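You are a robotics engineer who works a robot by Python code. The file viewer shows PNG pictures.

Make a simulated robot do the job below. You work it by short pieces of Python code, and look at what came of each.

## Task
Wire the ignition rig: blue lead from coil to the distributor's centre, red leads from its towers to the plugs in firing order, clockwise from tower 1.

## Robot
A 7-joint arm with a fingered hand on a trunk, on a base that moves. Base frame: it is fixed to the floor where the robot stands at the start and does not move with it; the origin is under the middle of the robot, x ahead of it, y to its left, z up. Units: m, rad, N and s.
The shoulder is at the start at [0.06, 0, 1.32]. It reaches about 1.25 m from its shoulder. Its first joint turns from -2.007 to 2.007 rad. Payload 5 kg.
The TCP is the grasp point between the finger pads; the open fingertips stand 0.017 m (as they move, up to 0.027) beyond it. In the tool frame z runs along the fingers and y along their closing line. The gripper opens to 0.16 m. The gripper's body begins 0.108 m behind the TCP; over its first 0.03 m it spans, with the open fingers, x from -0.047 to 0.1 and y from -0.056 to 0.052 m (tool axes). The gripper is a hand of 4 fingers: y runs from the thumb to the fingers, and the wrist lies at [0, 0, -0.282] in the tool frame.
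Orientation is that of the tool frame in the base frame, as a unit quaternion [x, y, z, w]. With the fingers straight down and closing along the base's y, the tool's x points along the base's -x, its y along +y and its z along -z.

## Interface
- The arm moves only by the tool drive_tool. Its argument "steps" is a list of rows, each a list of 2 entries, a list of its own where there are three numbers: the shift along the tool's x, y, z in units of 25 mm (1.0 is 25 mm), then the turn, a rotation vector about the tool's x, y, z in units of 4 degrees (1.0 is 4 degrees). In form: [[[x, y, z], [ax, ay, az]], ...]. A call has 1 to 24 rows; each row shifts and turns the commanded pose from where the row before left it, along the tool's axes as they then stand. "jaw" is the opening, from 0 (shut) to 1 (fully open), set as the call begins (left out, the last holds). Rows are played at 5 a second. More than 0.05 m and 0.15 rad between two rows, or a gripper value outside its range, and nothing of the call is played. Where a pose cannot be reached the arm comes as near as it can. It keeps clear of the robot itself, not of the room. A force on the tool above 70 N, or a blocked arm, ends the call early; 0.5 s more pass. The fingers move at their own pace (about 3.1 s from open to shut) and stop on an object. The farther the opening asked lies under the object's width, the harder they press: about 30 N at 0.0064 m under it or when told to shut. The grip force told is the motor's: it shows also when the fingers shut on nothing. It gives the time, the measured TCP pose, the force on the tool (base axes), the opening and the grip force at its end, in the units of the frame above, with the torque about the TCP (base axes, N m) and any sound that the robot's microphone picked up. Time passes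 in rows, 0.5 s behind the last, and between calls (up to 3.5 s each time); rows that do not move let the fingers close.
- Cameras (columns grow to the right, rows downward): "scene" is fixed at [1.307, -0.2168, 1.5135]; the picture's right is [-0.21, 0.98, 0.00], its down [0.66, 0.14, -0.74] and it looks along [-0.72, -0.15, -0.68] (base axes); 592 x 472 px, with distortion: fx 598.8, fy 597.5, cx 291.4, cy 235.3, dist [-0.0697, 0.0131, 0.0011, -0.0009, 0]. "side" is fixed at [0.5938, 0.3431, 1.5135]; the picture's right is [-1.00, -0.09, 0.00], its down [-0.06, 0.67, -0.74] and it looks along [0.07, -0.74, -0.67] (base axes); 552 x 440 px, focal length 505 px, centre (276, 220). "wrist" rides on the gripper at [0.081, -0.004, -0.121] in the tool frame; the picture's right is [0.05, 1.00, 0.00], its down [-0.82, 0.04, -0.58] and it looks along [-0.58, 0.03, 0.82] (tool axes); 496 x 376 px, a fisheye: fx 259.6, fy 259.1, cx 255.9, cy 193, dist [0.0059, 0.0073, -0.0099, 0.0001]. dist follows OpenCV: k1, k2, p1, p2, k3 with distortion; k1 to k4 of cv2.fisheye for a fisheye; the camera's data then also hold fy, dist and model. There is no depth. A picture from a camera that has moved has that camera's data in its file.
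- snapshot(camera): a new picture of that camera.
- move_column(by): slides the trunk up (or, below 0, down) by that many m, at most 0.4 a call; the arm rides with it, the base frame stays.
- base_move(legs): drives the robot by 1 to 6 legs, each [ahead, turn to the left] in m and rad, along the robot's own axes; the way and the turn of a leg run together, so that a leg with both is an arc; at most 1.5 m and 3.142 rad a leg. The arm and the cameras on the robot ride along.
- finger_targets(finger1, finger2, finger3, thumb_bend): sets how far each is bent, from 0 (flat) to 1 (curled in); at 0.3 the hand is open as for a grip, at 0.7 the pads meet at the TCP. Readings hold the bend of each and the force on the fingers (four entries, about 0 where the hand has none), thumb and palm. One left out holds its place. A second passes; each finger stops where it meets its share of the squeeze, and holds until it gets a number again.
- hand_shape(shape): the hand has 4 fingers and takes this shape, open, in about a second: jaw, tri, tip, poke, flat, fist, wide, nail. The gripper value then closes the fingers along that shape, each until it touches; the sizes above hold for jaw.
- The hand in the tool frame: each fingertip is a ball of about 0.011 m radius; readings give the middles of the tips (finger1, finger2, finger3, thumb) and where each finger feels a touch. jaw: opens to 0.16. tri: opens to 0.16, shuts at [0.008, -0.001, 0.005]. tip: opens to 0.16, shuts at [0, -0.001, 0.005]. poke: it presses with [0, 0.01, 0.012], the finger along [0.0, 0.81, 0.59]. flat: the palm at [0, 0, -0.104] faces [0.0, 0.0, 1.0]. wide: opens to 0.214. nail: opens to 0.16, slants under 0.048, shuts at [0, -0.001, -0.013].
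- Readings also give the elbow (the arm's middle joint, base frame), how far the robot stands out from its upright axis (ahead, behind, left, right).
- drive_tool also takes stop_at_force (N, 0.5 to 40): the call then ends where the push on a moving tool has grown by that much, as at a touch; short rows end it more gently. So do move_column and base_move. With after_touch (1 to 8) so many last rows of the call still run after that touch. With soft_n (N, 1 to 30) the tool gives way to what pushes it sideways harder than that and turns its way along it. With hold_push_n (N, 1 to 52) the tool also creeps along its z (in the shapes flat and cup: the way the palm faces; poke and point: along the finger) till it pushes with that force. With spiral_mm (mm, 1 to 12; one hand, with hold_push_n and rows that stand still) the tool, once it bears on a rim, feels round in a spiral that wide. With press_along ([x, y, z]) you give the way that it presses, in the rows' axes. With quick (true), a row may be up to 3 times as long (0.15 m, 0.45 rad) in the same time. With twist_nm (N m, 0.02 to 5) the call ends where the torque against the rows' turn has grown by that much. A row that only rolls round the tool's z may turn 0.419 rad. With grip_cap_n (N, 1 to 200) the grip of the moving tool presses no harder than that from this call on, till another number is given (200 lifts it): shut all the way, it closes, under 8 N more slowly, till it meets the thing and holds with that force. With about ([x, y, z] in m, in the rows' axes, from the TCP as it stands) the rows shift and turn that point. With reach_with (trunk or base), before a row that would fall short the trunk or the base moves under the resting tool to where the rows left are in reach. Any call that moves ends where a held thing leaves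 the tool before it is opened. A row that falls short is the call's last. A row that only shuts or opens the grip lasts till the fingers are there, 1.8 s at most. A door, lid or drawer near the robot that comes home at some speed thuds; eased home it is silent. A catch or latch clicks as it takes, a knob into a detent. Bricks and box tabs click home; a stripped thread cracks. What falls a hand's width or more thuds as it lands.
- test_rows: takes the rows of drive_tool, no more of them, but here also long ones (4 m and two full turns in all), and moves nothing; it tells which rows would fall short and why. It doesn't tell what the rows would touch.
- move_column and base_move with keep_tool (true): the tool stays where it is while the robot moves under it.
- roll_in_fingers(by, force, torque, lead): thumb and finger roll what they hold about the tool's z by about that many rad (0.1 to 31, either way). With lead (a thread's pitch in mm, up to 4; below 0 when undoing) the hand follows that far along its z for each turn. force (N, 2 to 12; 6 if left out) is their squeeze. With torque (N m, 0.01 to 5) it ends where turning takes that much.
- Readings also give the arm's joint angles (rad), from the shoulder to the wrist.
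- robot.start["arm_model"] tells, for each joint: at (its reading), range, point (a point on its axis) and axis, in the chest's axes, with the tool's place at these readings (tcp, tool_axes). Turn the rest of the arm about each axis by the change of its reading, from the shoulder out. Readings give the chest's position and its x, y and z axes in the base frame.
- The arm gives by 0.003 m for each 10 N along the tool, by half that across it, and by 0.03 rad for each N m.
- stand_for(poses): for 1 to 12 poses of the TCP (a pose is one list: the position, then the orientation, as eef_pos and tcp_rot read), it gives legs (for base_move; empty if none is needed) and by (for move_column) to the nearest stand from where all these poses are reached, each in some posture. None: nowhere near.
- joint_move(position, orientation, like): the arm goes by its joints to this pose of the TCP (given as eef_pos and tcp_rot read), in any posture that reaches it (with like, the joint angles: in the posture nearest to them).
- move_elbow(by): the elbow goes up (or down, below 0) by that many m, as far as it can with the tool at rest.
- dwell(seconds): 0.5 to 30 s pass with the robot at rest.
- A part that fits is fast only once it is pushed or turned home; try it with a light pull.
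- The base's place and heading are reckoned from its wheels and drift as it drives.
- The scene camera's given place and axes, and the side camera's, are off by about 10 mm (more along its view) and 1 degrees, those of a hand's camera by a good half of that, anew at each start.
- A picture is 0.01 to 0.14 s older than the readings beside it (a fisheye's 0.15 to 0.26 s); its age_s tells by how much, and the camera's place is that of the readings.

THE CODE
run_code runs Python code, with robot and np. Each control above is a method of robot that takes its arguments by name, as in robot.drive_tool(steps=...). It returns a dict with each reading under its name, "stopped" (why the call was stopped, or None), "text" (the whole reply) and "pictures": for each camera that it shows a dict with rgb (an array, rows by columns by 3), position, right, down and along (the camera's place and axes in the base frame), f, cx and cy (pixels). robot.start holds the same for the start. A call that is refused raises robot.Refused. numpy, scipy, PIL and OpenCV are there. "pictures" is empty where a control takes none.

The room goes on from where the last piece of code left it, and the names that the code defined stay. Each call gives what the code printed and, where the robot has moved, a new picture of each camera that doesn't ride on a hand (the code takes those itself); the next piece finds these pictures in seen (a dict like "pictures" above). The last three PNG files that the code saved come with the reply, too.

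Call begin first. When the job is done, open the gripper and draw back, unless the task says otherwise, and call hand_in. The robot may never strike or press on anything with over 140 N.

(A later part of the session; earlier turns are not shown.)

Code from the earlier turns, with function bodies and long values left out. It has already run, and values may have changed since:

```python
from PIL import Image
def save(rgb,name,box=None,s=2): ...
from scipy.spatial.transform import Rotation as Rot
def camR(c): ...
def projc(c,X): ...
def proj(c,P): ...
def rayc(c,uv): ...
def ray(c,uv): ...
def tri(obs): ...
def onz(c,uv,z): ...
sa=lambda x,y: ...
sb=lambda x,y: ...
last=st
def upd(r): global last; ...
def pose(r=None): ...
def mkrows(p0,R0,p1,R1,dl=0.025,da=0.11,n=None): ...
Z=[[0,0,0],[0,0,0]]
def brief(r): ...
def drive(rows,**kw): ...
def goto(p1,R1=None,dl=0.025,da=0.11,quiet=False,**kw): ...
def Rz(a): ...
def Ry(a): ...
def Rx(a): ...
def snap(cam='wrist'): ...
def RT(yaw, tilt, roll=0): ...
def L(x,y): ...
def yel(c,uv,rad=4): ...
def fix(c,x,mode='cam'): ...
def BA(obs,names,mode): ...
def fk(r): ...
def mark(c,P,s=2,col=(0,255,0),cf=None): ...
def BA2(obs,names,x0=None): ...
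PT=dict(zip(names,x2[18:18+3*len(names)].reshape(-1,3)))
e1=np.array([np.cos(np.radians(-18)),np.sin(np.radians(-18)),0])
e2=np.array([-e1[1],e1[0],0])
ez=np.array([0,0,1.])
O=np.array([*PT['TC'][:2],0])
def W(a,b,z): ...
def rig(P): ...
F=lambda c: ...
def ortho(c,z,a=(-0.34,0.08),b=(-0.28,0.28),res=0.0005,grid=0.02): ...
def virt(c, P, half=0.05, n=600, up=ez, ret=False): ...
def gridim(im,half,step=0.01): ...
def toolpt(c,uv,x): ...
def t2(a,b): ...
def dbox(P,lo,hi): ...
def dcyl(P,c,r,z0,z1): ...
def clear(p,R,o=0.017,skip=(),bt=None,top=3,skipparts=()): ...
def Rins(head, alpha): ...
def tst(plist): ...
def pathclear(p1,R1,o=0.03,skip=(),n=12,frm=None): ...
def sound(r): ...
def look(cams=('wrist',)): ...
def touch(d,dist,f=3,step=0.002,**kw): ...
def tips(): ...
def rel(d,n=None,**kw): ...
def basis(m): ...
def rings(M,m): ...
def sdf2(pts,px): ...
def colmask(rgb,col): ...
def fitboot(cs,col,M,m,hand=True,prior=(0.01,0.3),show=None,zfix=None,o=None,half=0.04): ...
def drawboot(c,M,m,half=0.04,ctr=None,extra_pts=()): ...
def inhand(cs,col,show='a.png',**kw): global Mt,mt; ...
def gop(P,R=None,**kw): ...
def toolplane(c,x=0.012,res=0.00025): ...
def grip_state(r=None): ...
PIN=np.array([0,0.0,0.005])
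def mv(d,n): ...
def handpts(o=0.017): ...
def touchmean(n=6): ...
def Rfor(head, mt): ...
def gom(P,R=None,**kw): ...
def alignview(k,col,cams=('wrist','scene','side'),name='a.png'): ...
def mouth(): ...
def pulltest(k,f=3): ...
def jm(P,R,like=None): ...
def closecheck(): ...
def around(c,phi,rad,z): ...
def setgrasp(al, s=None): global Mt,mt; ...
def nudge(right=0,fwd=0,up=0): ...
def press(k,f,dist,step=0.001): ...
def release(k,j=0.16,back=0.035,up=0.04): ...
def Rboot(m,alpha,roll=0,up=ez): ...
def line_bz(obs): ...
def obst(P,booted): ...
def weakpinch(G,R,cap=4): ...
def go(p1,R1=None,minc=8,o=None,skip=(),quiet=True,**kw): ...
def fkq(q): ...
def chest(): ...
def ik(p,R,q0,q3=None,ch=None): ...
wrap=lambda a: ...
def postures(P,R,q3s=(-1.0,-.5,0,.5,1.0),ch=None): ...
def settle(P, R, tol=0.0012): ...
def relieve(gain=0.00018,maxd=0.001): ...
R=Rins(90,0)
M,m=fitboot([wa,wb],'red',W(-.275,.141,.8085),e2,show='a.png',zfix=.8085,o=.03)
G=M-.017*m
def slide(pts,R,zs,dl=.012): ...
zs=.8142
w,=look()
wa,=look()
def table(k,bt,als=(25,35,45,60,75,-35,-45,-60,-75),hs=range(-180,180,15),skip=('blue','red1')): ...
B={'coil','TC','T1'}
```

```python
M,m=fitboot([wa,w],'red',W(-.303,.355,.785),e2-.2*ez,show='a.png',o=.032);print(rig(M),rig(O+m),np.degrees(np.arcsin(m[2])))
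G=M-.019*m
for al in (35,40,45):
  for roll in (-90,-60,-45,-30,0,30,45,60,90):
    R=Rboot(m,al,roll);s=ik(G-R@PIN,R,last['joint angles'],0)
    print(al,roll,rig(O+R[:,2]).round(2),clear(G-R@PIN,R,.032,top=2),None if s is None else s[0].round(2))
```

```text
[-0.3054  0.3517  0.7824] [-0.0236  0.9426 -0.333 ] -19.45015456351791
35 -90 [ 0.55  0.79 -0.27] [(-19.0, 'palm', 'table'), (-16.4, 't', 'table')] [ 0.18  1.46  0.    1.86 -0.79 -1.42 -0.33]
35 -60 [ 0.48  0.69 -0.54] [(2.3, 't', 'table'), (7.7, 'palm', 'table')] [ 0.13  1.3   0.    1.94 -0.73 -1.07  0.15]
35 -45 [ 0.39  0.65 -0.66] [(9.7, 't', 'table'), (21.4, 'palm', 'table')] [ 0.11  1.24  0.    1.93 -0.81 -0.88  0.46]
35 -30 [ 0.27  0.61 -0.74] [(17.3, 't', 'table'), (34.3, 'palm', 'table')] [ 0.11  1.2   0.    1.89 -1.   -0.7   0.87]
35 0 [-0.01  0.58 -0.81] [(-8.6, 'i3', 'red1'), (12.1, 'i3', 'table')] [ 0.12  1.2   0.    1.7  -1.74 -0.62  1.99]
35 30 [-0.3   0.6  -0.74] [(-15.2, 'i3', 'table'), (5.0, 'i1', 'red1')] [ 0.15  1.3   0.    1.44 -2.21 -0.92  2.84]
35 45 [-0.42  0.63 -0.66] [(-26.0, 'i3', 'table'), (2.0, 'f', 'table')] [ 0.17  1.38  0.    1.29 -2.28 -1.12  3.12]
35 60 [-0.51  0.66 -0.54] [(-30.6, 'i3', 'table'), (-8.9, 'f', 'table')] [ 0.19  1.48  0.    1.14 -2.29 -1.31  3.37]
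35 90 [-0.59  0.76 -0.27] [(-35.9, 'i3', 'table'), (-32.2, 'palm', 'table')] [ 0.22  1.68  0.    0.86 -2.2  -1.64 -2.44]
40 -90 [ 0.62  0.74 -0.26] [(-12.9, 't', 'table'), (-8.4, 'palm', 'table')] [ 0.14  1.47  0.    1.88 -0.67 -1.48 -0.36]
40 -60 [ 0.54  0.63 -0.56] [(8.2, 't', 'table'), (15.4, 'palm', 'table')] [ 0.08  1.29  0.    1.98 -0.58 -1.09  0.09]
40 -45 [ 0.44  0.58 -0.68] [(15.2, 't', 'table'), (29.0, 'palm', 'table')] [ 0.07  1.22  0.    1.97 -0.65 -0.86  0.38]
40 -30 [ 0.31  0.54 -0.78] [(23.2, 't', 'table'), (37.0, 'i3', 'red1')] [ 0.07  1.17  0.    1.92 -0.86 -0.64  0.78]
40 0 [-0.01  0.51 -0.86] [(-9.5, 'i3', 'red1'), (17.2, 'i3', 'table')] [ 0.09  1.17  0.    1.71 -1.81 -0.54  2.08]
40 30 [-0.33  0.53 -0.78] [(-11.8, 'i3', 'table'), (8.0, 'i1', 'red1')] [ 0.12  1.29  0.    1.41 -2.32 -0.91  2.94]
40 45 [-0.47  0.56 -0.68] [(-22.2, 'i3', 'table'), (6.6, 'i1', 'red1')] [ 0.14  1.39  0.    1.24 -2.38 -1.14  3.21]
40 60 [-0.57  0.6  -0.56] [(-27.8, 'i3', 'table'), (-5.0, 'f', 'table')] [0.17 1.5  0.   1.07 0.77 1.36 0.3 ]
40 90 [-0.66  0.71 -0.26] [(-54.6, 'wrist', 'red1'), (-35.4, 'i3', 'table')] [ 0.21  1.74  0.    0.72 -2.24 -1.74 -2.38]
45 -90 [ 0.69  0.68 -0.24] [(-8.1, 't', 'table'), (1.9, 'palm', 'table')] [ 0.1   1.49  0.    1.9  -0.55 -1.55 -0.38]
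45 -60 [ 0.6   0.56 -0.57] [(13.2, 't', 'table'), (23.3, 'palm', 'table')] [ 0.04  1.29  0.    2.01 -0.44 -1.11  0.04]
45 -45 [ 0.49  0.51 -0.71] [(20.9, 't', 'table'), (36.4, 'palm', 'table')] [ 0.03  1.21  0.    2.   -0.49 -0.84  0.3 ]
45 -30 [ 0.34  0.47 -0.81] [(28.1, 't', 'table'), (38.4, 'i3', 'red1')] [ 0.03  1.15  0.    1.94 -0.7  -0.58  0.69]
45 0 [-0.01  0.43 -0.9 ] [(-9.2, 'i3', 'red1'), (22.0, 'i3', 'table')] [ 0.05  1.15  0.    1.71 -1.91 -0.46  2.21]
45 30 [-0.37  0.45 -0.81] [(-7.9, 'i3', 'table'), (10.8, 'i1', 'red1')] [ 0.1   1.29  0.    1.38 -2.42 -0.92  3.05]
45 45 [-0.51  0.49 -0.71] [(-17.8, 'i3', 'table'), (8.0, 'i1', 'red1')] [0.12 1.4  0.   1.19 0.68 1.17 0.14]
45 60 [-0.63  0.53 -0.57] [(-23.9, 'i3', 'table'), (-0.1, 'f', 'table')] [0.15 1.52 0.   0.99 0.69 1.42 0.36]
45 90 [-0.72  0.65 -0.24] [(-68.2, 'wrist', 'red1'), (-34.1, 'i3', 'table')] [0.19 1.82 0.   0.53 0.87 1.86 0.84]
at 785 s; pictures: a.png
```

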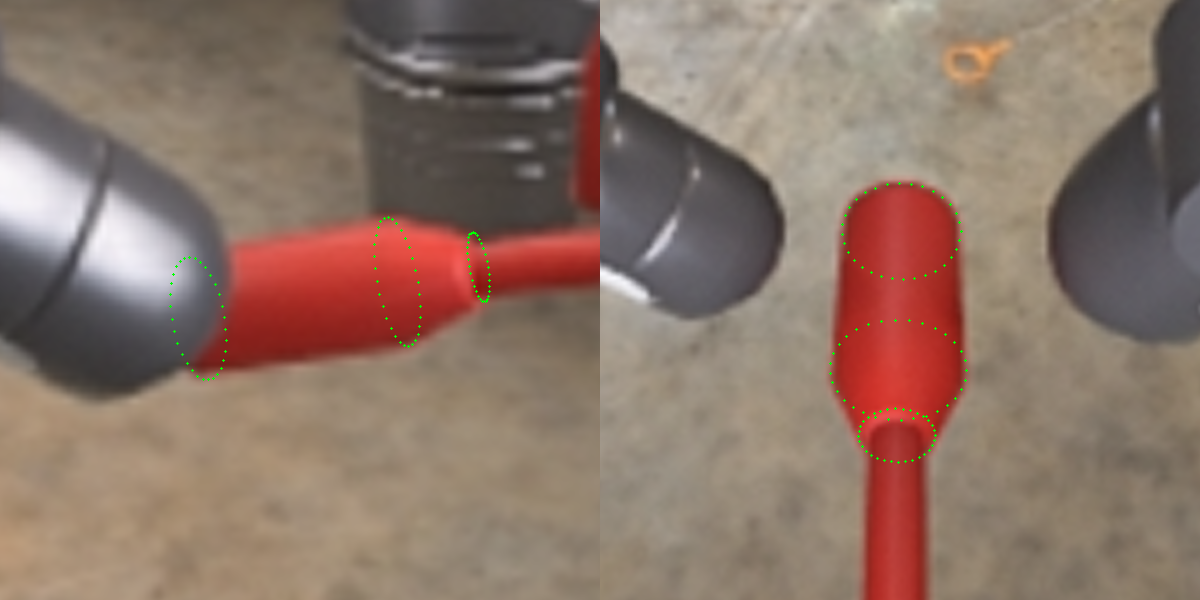

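```python
def uvec(R,m):
    u=-R[:,2]+m*(R[:,2]@m);return u/np.linalg.norm(u)
R=Rboot(m,40,-50);u=uvec(R,m)
gop(W(-.37,.34,.87),pose()[1])
gop(G+.085*u+.02*ez,R)
w1,=look()
gop(G+.04*u,R,dl=.015)
wb,=look()
M,m=fitboot([wa,w1,wb],'red',M,m,show='a.png',o=.032);print(rig(M),rig(O+m),np.degrees(np.arcsin(m[2])))
save(wb['rgb'],'b.png')
```

```text
at [-0.3694  0.3403  0.8714] err 1.5mm 0.0deg clr (29.6, 'ttip', 'table') F [0.0, 0.5, -0.2] q [-0.522, 0.953, -0.304, 2.124, -0.099, -0.298, -0.939] elb [-0.62  0.36  1.57]  
at [-0.3708  0.3488  0.8592] err 1.9mm 0.1deg clr (72.5, 't', 'table') F [0.3, -0.1, 0.1] q [0.436, 1.18, 0.428, 2.203, -0.403, -0.799, -0.258] elb [-0.45  0.    1.47]  
at [-0.3356  0.3405  0.8137] err 1.3mm 0.3deg clr (41.7, 't', 'table') F [-1.3, -0.1, 0.1] q [0.452, 1.276, 0.408, 2.075, -0.473, -0.766, -0.239] elb [-0.44 -0.    1.43]  
[-0.3038  0.3496  0.7811] [ 0.1488  0.8873 -0.4365] -25.879087560716208
at 791 s; pictures: scene, side, a.png, b.png
```

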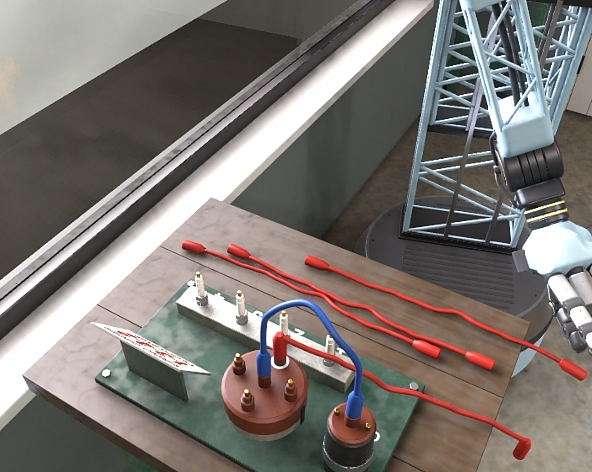

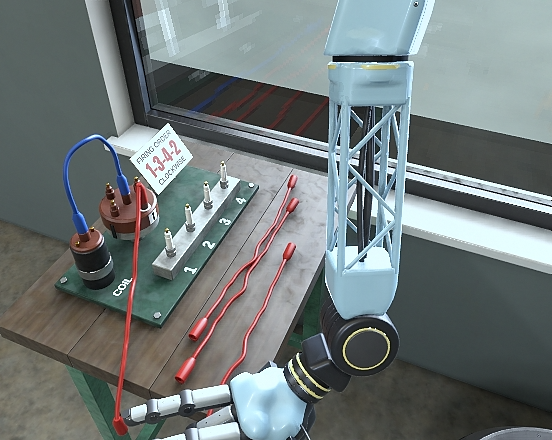

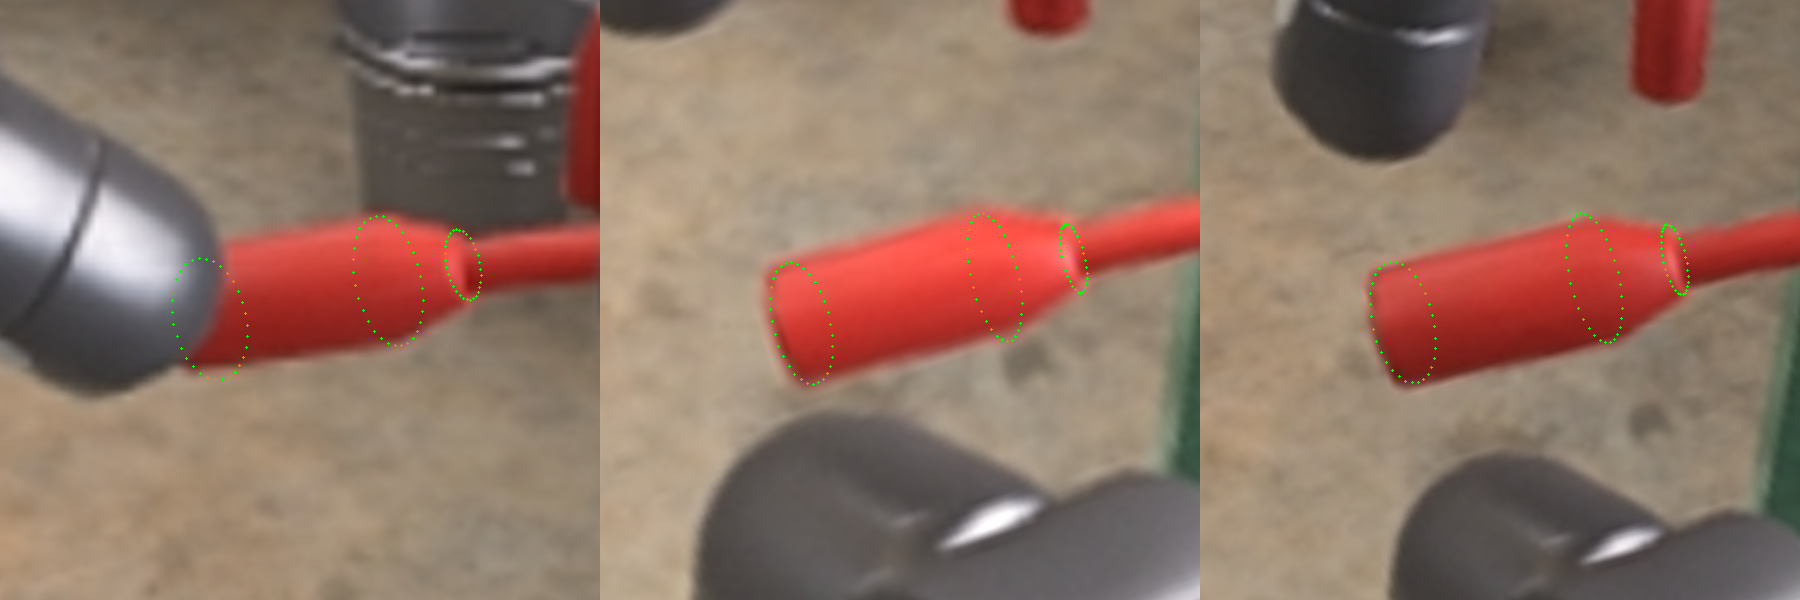

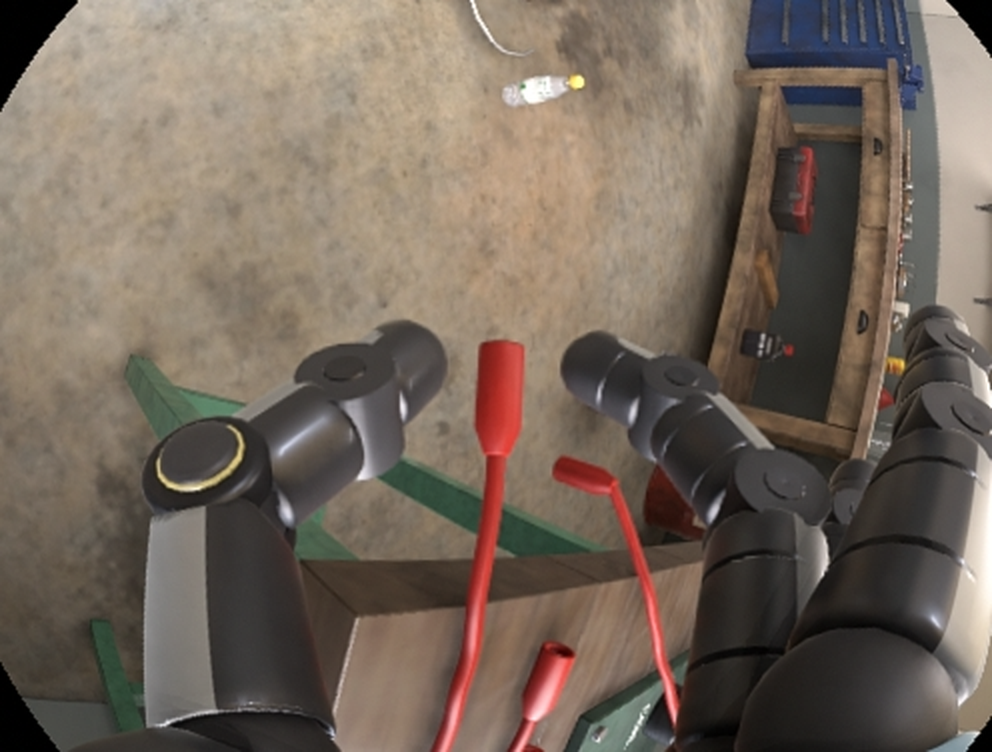

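```python
M,m=fitboot([w,w1,wb],'red',M,m,show='a.png',o=.032);print(rig(M),rig(O+m),np.degrees(np.arcsin(m[2])))
G=M-.019*m;print(rig(G))
```

```text
[-0.3056  0.3514  0.7821] [-0.0324  0.9555 -0.2933] -17.056953247779045
[-0.305   0.3332  0.7877]
at 791 s; pictures: a.png
```

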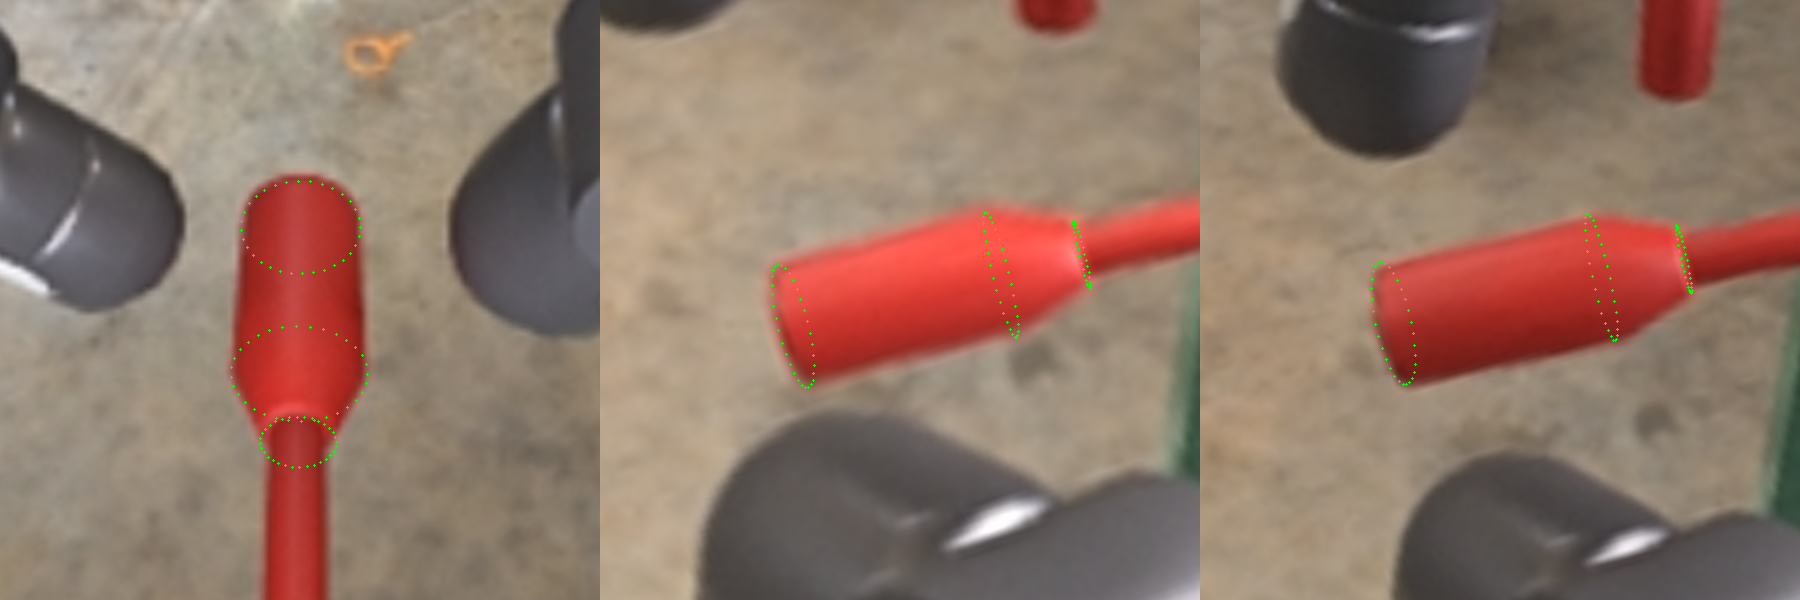

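```python
R=Rboot(m,40,-50);u=uvec(R,m)
gop(G+.015*u,R,dl=.01)
gop(G,R,dl=.006,stop_at_force=5)
wc=settle(G,R)
M2,m2=fitboot([w,wb,wc],'red',M,m,show='a.png',o=.032);print(rig(M2),rig(O+m2))
p,Rr=pose();print('boot grip pt in tool',(Rr.T@(M2-.019*m2-p)*1000).round(1))
Mt=Rr.T@(M2-p);mt=Rr.T@m2
off=closecheck()
wd,=look();inhand([wd],'red',prior=(0.002,0.1),show='b.png')
```

```text
at [-0.3182  0.3381  0.797 ] err 2.9mm 0.4deg clr (23.4, 't', 'table') F [-0.9, 0.0, 0.0] q [0.506, 1.33, 0.426, 2.004, -0.585, -0.714, -0.187] elb [-0.43 -0.03  1.4 ]  
at [-0.305   0.3339  0.787 ] err 1.0mm 0.3deg clr (12.1, 't', 'table') F [-0.1, 0.1, 0.0] q [0.51, 1.347, 0.422, 1.963, -0.606, -0.695, -0.178] elb [-0.43 -0.03  1.39]  
  settle err [-1.1 -0.9  1. ]
[-0.3054  0.3517  0.7821] [-0.0243  0.9508 -0.3087]
boot grip pt in tool [2.7 0.1 6.5]
  t 797.3 op 0.0131 F 6.3 [0.1, 4.7, 0.0, 0.0, 4.7, 0.0] tips [[30.1, 96.0, 4.1], [0.1, 16.4, 6.7], [-29.9, 97.9, 3.5], [-0.3, -18.4, 4.3]] touch [None, [-0.4, 7.9, 6.0], None, [0.3, -9.2, 5.1]] 
touch mean [[-0.0, 7.9, 6.1], [0.0, -8.8, 5.1]] sd 0.33 op 0.0131 ff [0.0, 4.7, 0.0, 0.1, 4.6, 0.1]
boot offset outward (mm) ~ 0.9
mouth tool [12.8147 -0.9884 23.3853] alpha 34.2 skew -1.1 grip at 22.4 off [ 0.2282 -0.5576 -0.1678] | world mouth [-0.304   0.3514  0.7795] dir [ 0.0321  0.9283 -0.3705]
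at 801 s; pictures: scene, side, a.png, b.png
```

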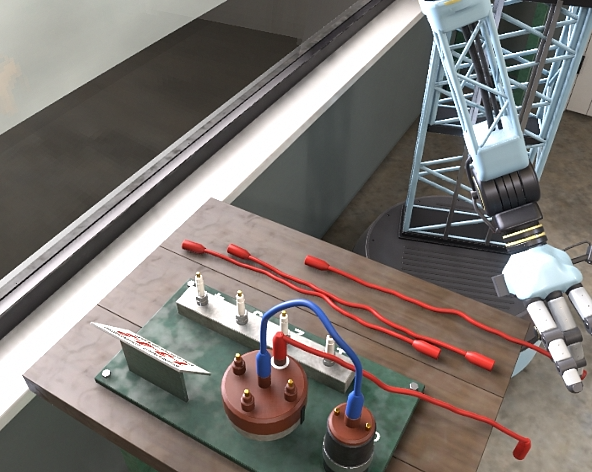

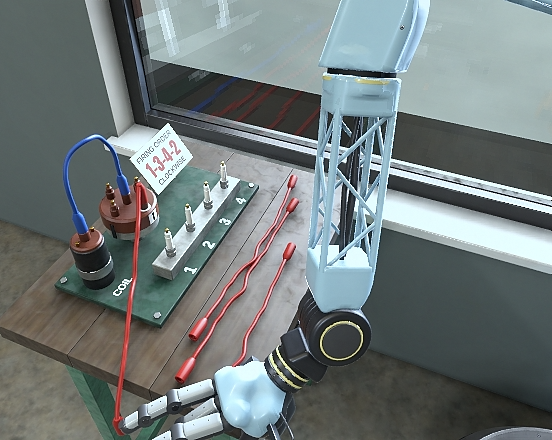

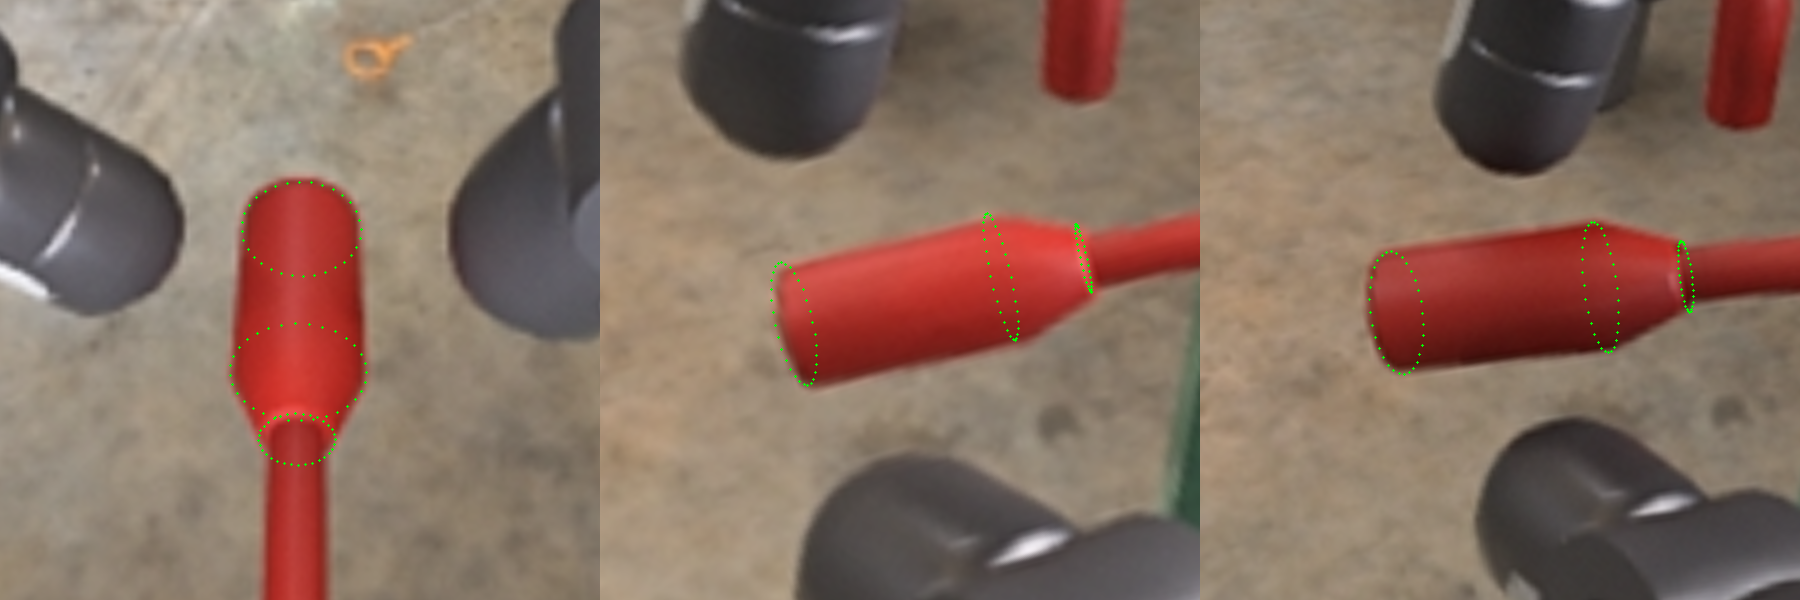

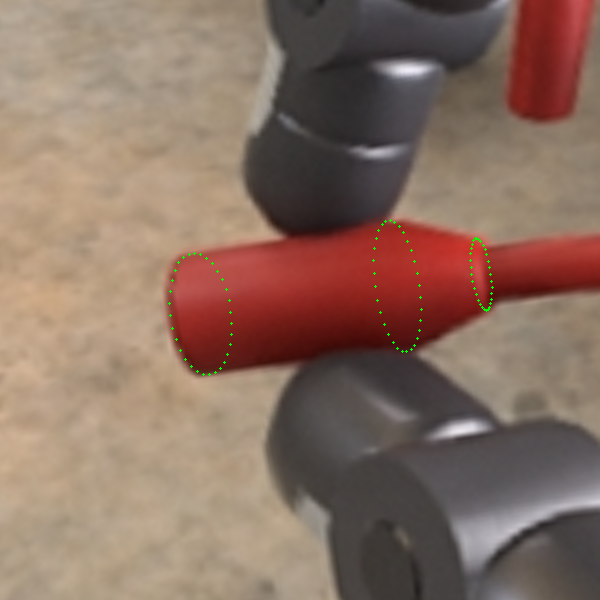

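```python
drive([Z]*3,jaw=0,grip_cap_n=30);drive([Z]*2);grip_state()
setgrasp(38.5,0.022);wref,=look()
def Rside(h,al,tilt): return Rot.from_rotvec((Rz(h)@e1)*np.radians(tilt)).as_matrix()@Rins(h,al)
md=lambda d:np.cos(np.radians(d))*e2-np.sin(np.radians(d))*ez
AL=38.5
gop(W(-.305,.368,.768),Rboot(md(33),AL,-72),dl=.01,da=.07)
gop(W(-.305,.388,.75),Rside(0,AL,42),dl=.01,da=.07)
gop(W(-.305,.38,.82),Rside(0,AL,42),dl=.012)
gop(W(-.30,.33,.93),Rside(0,AL,42),dl=.015)
grip_state()
w,=look();Image.fromarray(np.hstack([wref['rgb'],w['rgb']])).resize((1984,752)).save('a.png')
```

```text
t 802.3 op 0.0136 F 30.5 [0.0, 25.8, 0.1, 0.0, 25.8, 0.0] tips [[30.0, 94.6, 3.7], [-0.2, 15.1, 5.0], [-30.1, 94.4, 4.1], [0.6, -17.1, 2.9]] touch [None, [-0.2, 8.4, 4.8], None, [0.2, -7.8, 3.5]] 
Mt [13.6928 -0.9884 21.9142] mt [ 0.6224 -0.0192  0.7825]
at [-0.3055  0.3681  0.7672] err 1.0mm 0.2deg clr (8.4, 'palm', 'table') F [0.7, -0.6, -0.5] q [0.244, 1.363, 0.276, 1.951, -0.375, -0.956, -0.555] elb [-0.42  0.09  1.38]  
Traceback (most recent call last):
  File "code105", line 8, in <module>
    gop(W(-.305,.388,.75),Rside(0,AL,42),dl=.01,da=.07)
    ~~~^^^^^^^^^^^^^^^^^^^^^^^^^^^^^^^^^^^^^^^^^^^^^^^^
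  File "code23", line 5, in gop
    return go(P-R@PIN,R,**kw)
  File "code63", line 7, in go
    if pc[0]<minc: raise Exception(f'path too close {pc}')
                   ^^^^^^^^^^^^^^^^^^^^^^^^^^^^^^^^^^^^^^^
Exception: path too close (5.7, 'palm', 'table', np.float64(0.45))
at 805 s; pictures: scene, side
```

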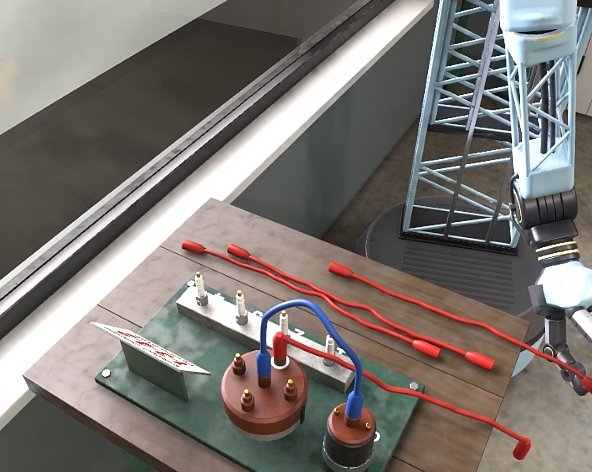

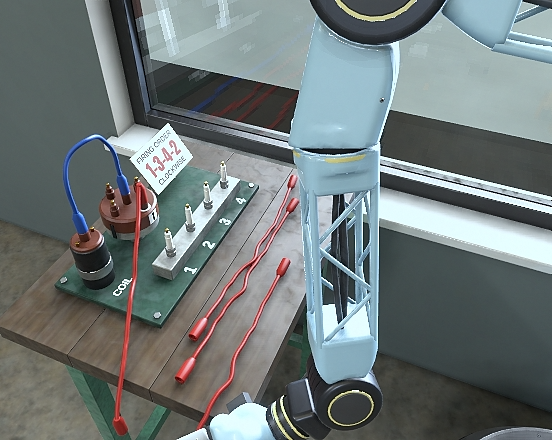

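```python
gop(W(-.305,.392,.772),Rside(0,AL,44),dl=.01,da=.07)
gop(W(-.305,.38,.84),Rside(0,AL,42),dl=.012)
gop(W(-.30,.33,.94),Rside(0,AL,42),dl=.015)
grip_state()
w,=look();Image.fromarray(np.hstack([wref['rgb'],w['rgb']])).resize((1984,752)).save('a.png')
```

```text
at [-0.306   0.3931  0.7721] err 1.5mm 0.5deg clr (8.2, 'palm', 'table') F [0.0, 0.3, -0.1] q [0.07, 1.346, 0.164, 1.944, -0.297, -1.059, -0.815] elb [-0.44  0.17  1.39]  
at [-0.3039  0.3803  0.8403] err 1.2mm 0.6deg clr (23.3, 'palm', 'table') F [-0.3, 0.6, -0.1] q [0.079, 1.183, 0.164, 2.065, -0.274, -0.99, -0.815] elb [-0.46  0.16  1.46]  
at [-0.2997  0.3307  0.9393] err 1.0mm 0.5deg clr (42.6, 't', 'table') F [0.1, -0.1, -0.5] q [0.166, 0.967, 0.157, 2.215, -0.358, -0.934, -0.775] elb [-0.49  0.12  1.56]  
  t 810.3 op 0.0135 F 30.6 [0.1, 25.8, 0.0, 0.1, 26.6, 0.1] tips [[30.0, 94.6, 3.7], [0.0, 15.2, 6.0], [-30.1, 94.4, 4.1], [0.6, -17.1, 2.9]] touch [None, [0.1, 7.8, 4.0], None, [-0.6, -7.7, 2.8]]
at 811 s; pictures: scene, side, a.png
```

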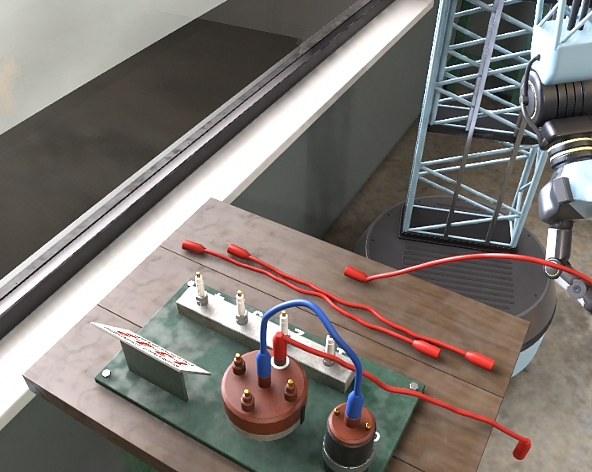

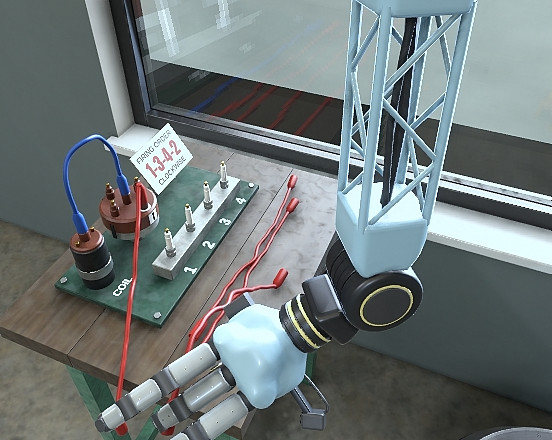

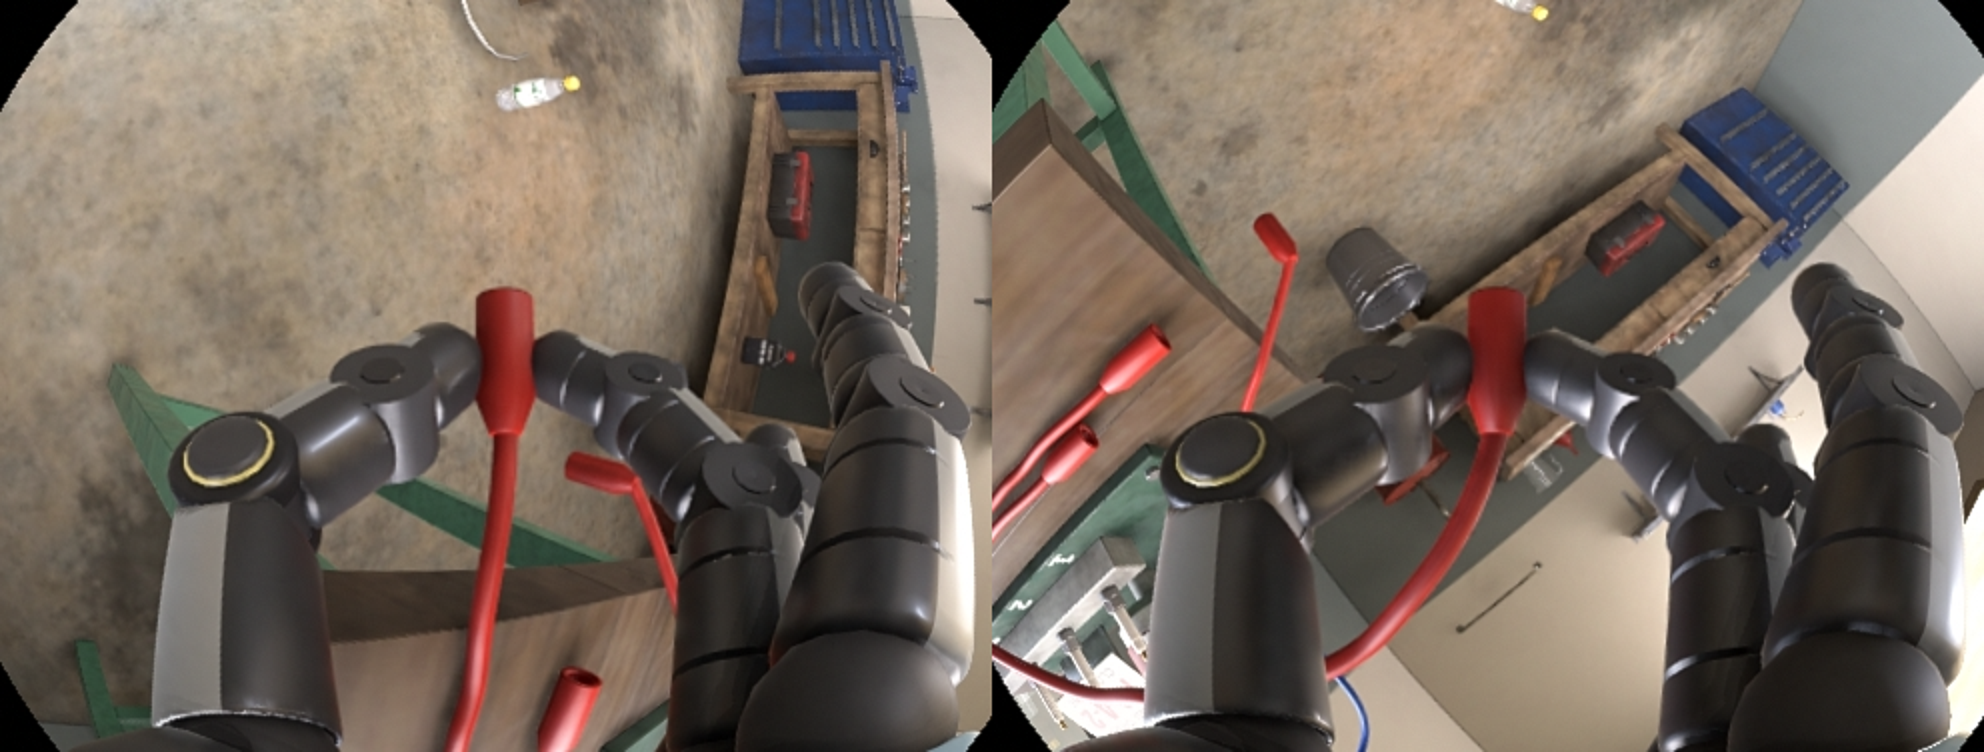

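```python
gop(W(-.29,.27,1.04),Rside(0,AL,40),dl=.015)
gop(W(-.28,.20,1.13),Rside(0,AL,25),dl=.012,da=.05)
upd(robot.dwell(seconds=1.5));grip_state()
w,s1,s2=look(('wrist','scene','side'));Image.fromarray(np.hstack([wref['rgb'],w['rgb']])).resize((1984,752)).save('a.png')
```

```text
at [-0.2912  0.2681  1.0418] err 2.9mm 0.2deg clr (116.5, 't', 'table') F [0.2, 0.5, -0.3] q [0.278, 0.719, 0.152, 2.304, -0.513, -0.77, -0.67] elb [-0.56  0.07  1.66]  
at [-0.2803  0.2005  1.1284] err 1.8mm 0.3deg clr (215.5, 'nail', 'table') F [-0.2, -0.9, 0.3] q [0.265, 0.457, 0.087, 2.313, -0.571, -0.431, -0.691] elb [-0.66  0.06  1.74]  
  t 820.8 op 0.0136 F 30.1 [0.0, 26.7, 0.0, 0.0, 28.4, 0.0] tips [[30.0, 94.6, 3.7], [0.1, 14.9, 5.7], [-30.1, 94.4, 4.1], [-0.2, -17.1, 2.7]] touch [None, [0.2, 8.1, 5.1], None, [0.2, -7.5, 3.5]]
at 822 s; pictures: scene, side, a.png
```

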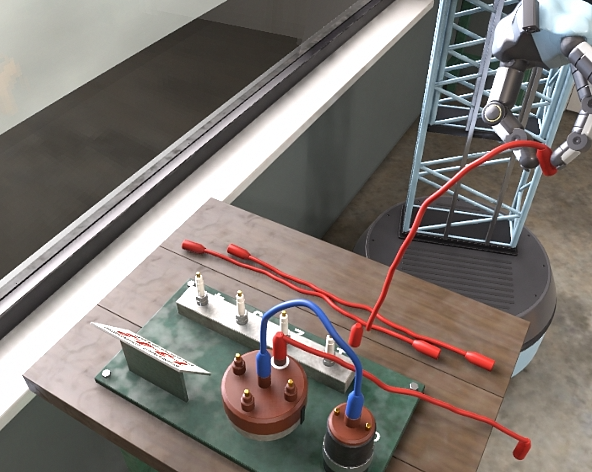

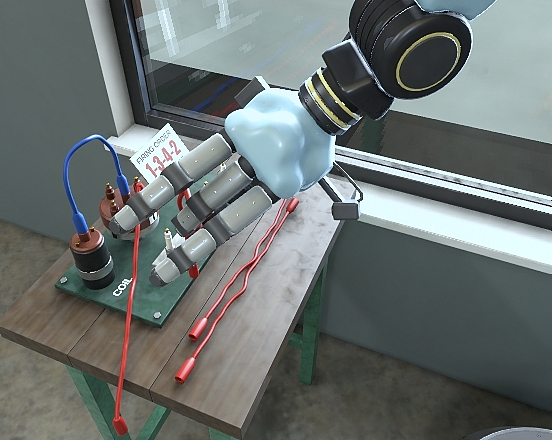

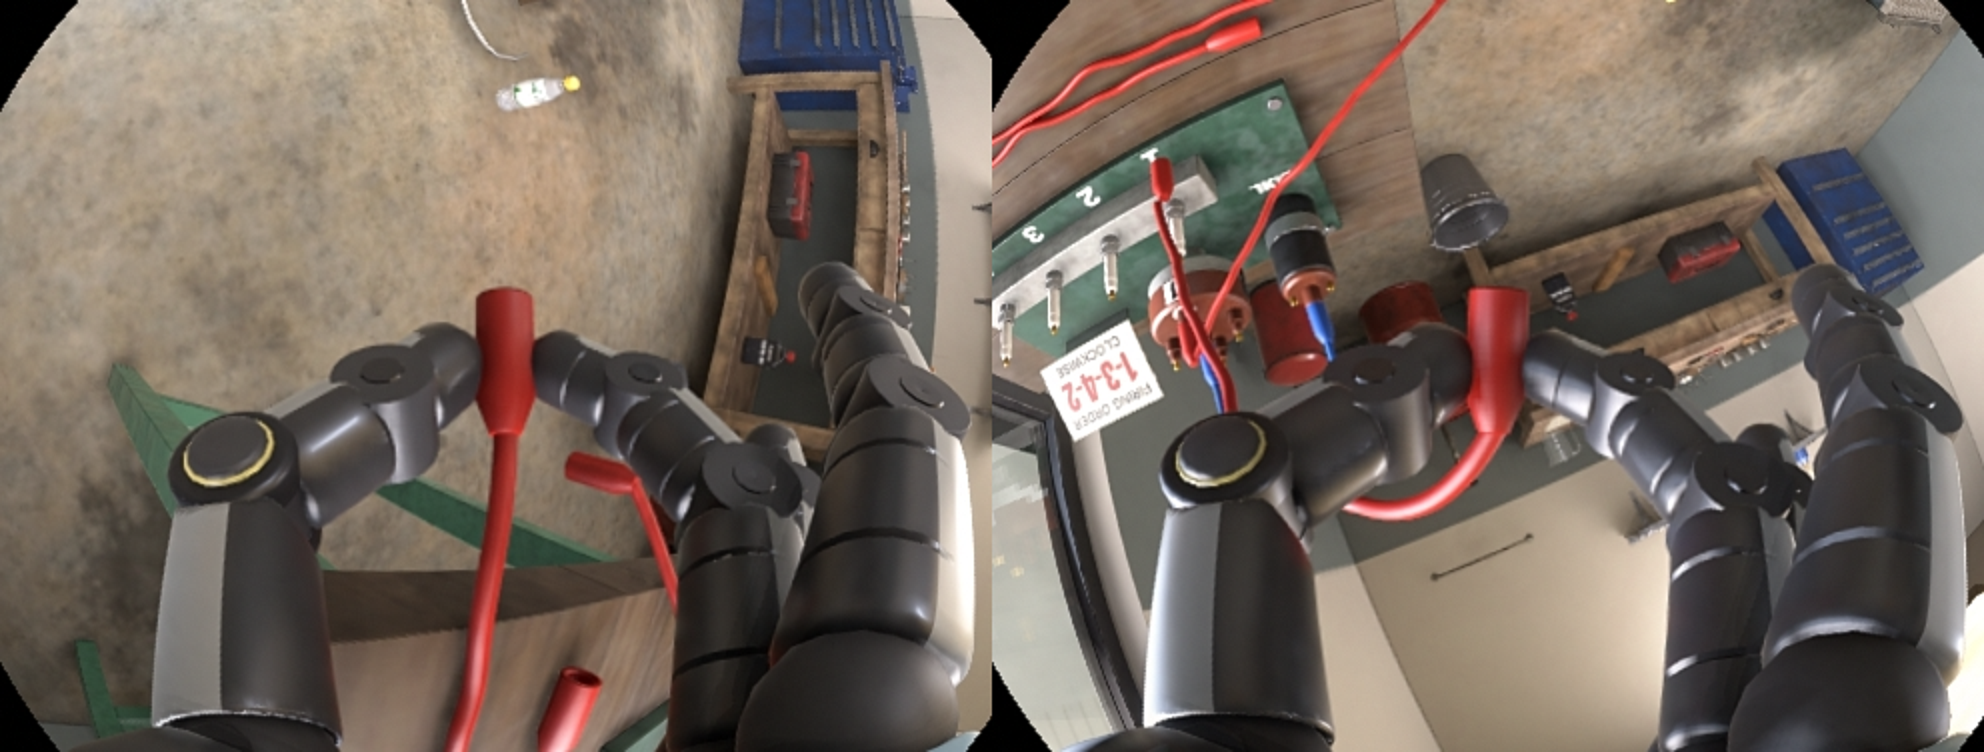

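```python
Pm,e=tri([(F(w),L(170,162)),(F(s1),(354.5,344))]);print('free mouth',rig(Pm),e)
Mt0,mt0=Mt.copy(),mt.copy()
p,Rr=pose()
Image.fromarray(np.hstack([drawboot(c,p+Rr@Mt,Rr@mt,0.05) for c in (w,s1,s2)])).save('b.png')
inhand([w],'red',prior=(0.003,0.4))
```

```text
free mouth [-0.1529  0.0502  0.8357] [1.1, 1.3]
mouth tool [19.7488  0.0285 13.4406] alpha 55.1 skew 0.5 grip at 21.0 off [ 2.4954 -0.1615 -3.5794] | world mouth [-0.2904  0.2091  1.1109] dir [-0.2874  0.4127 -0.8644]
at 822 s; pictures: b.png, a.png
```

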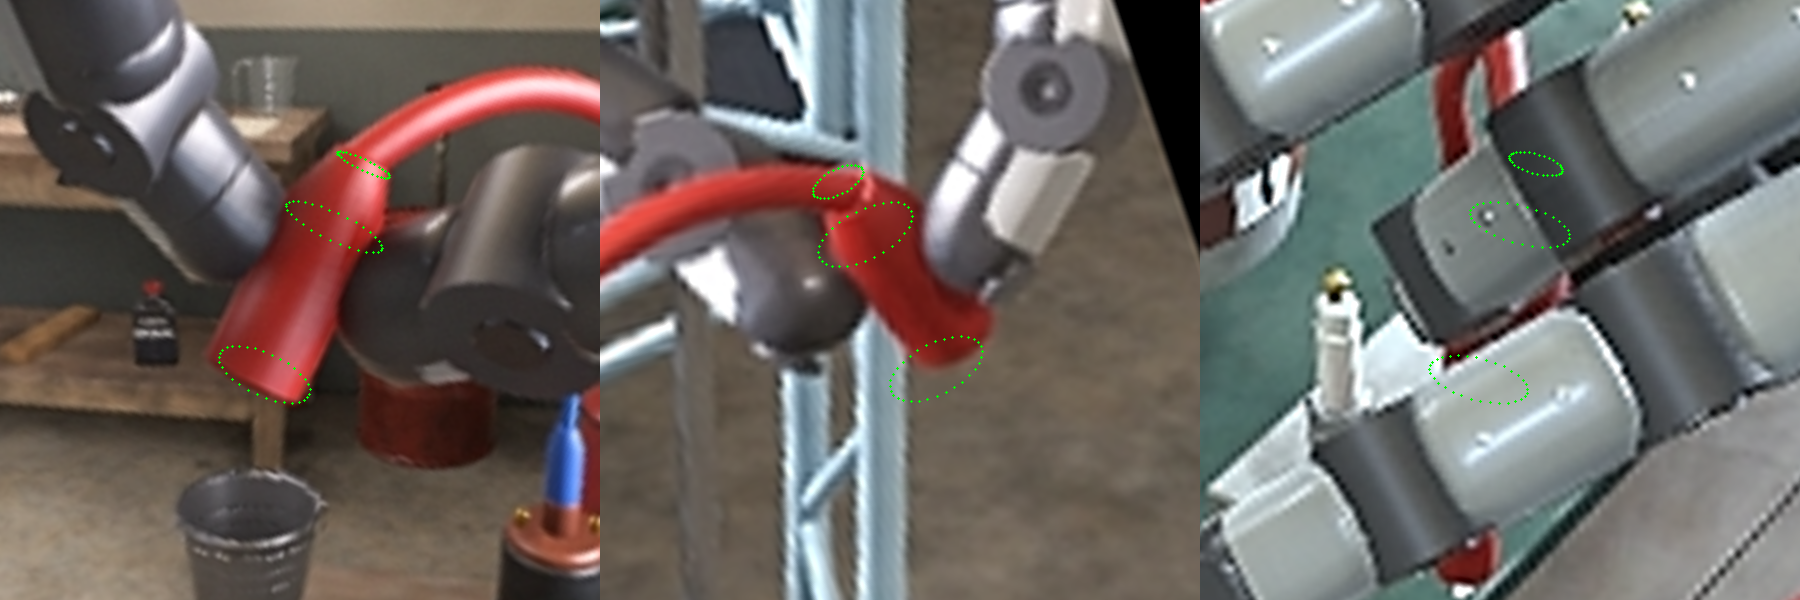

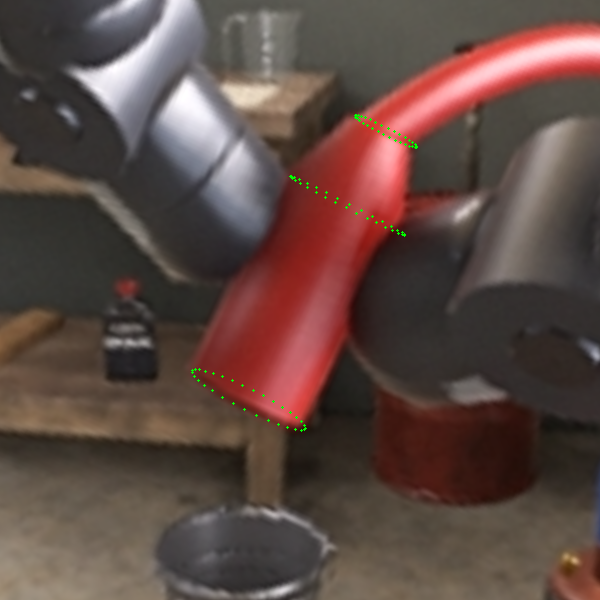

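```python
setgrasp(58,0.021)
gop(W(-.27,.18,1.18),Rside(-20,58,45),dl=.01,da=.04)
upd(robot.dwell(seconds=1.5));grip_state()
w,s1,s2=look(('wrist','scene','side'));save(w['rgb'],'b.png')
inhand([w],'red',prior=(0.003,0.4))
```

```text
Mt [17.8083  0.0285 15.8279] mt [0.848  0.009  0.5299]
at [-0.269   0.1797  1.1808] err 1.3mm 0.5deg clr (278.7, 'nail', 'blue') F [-0.2, -0.1, 0.9] q [0.0, 0.501, -0.021, 2.459, 0.251, -1.009, -0.749] elb [-0.66  0.13  1.73]  
  t 830.8 op 0.0129 F 30.1 [0.0, 26.6, 0.0, 0.0, 26.3, 0.0] tips [[30.0, 94.6, 3.7], [1.0, 14.2, 4.3], [-30.1, 94.4, 4.1], [0.0, -17.9, 2.7]] touch [None, [0.3, 7.9, 5.3], None, [-0.1, -9.4, 3.4]] 
mouth tool [18.7079  1.1727  7.3346] alpha 115.2 skew 2.2 grip at 16.0 off [4.2598 0.5579 9.1204] | world mouth [-0.272   0.1946  1.1697] dir [-0.6453  0.6714 -0.3646]
at 832 s; pictures: scene, side, b.png, a.png
```

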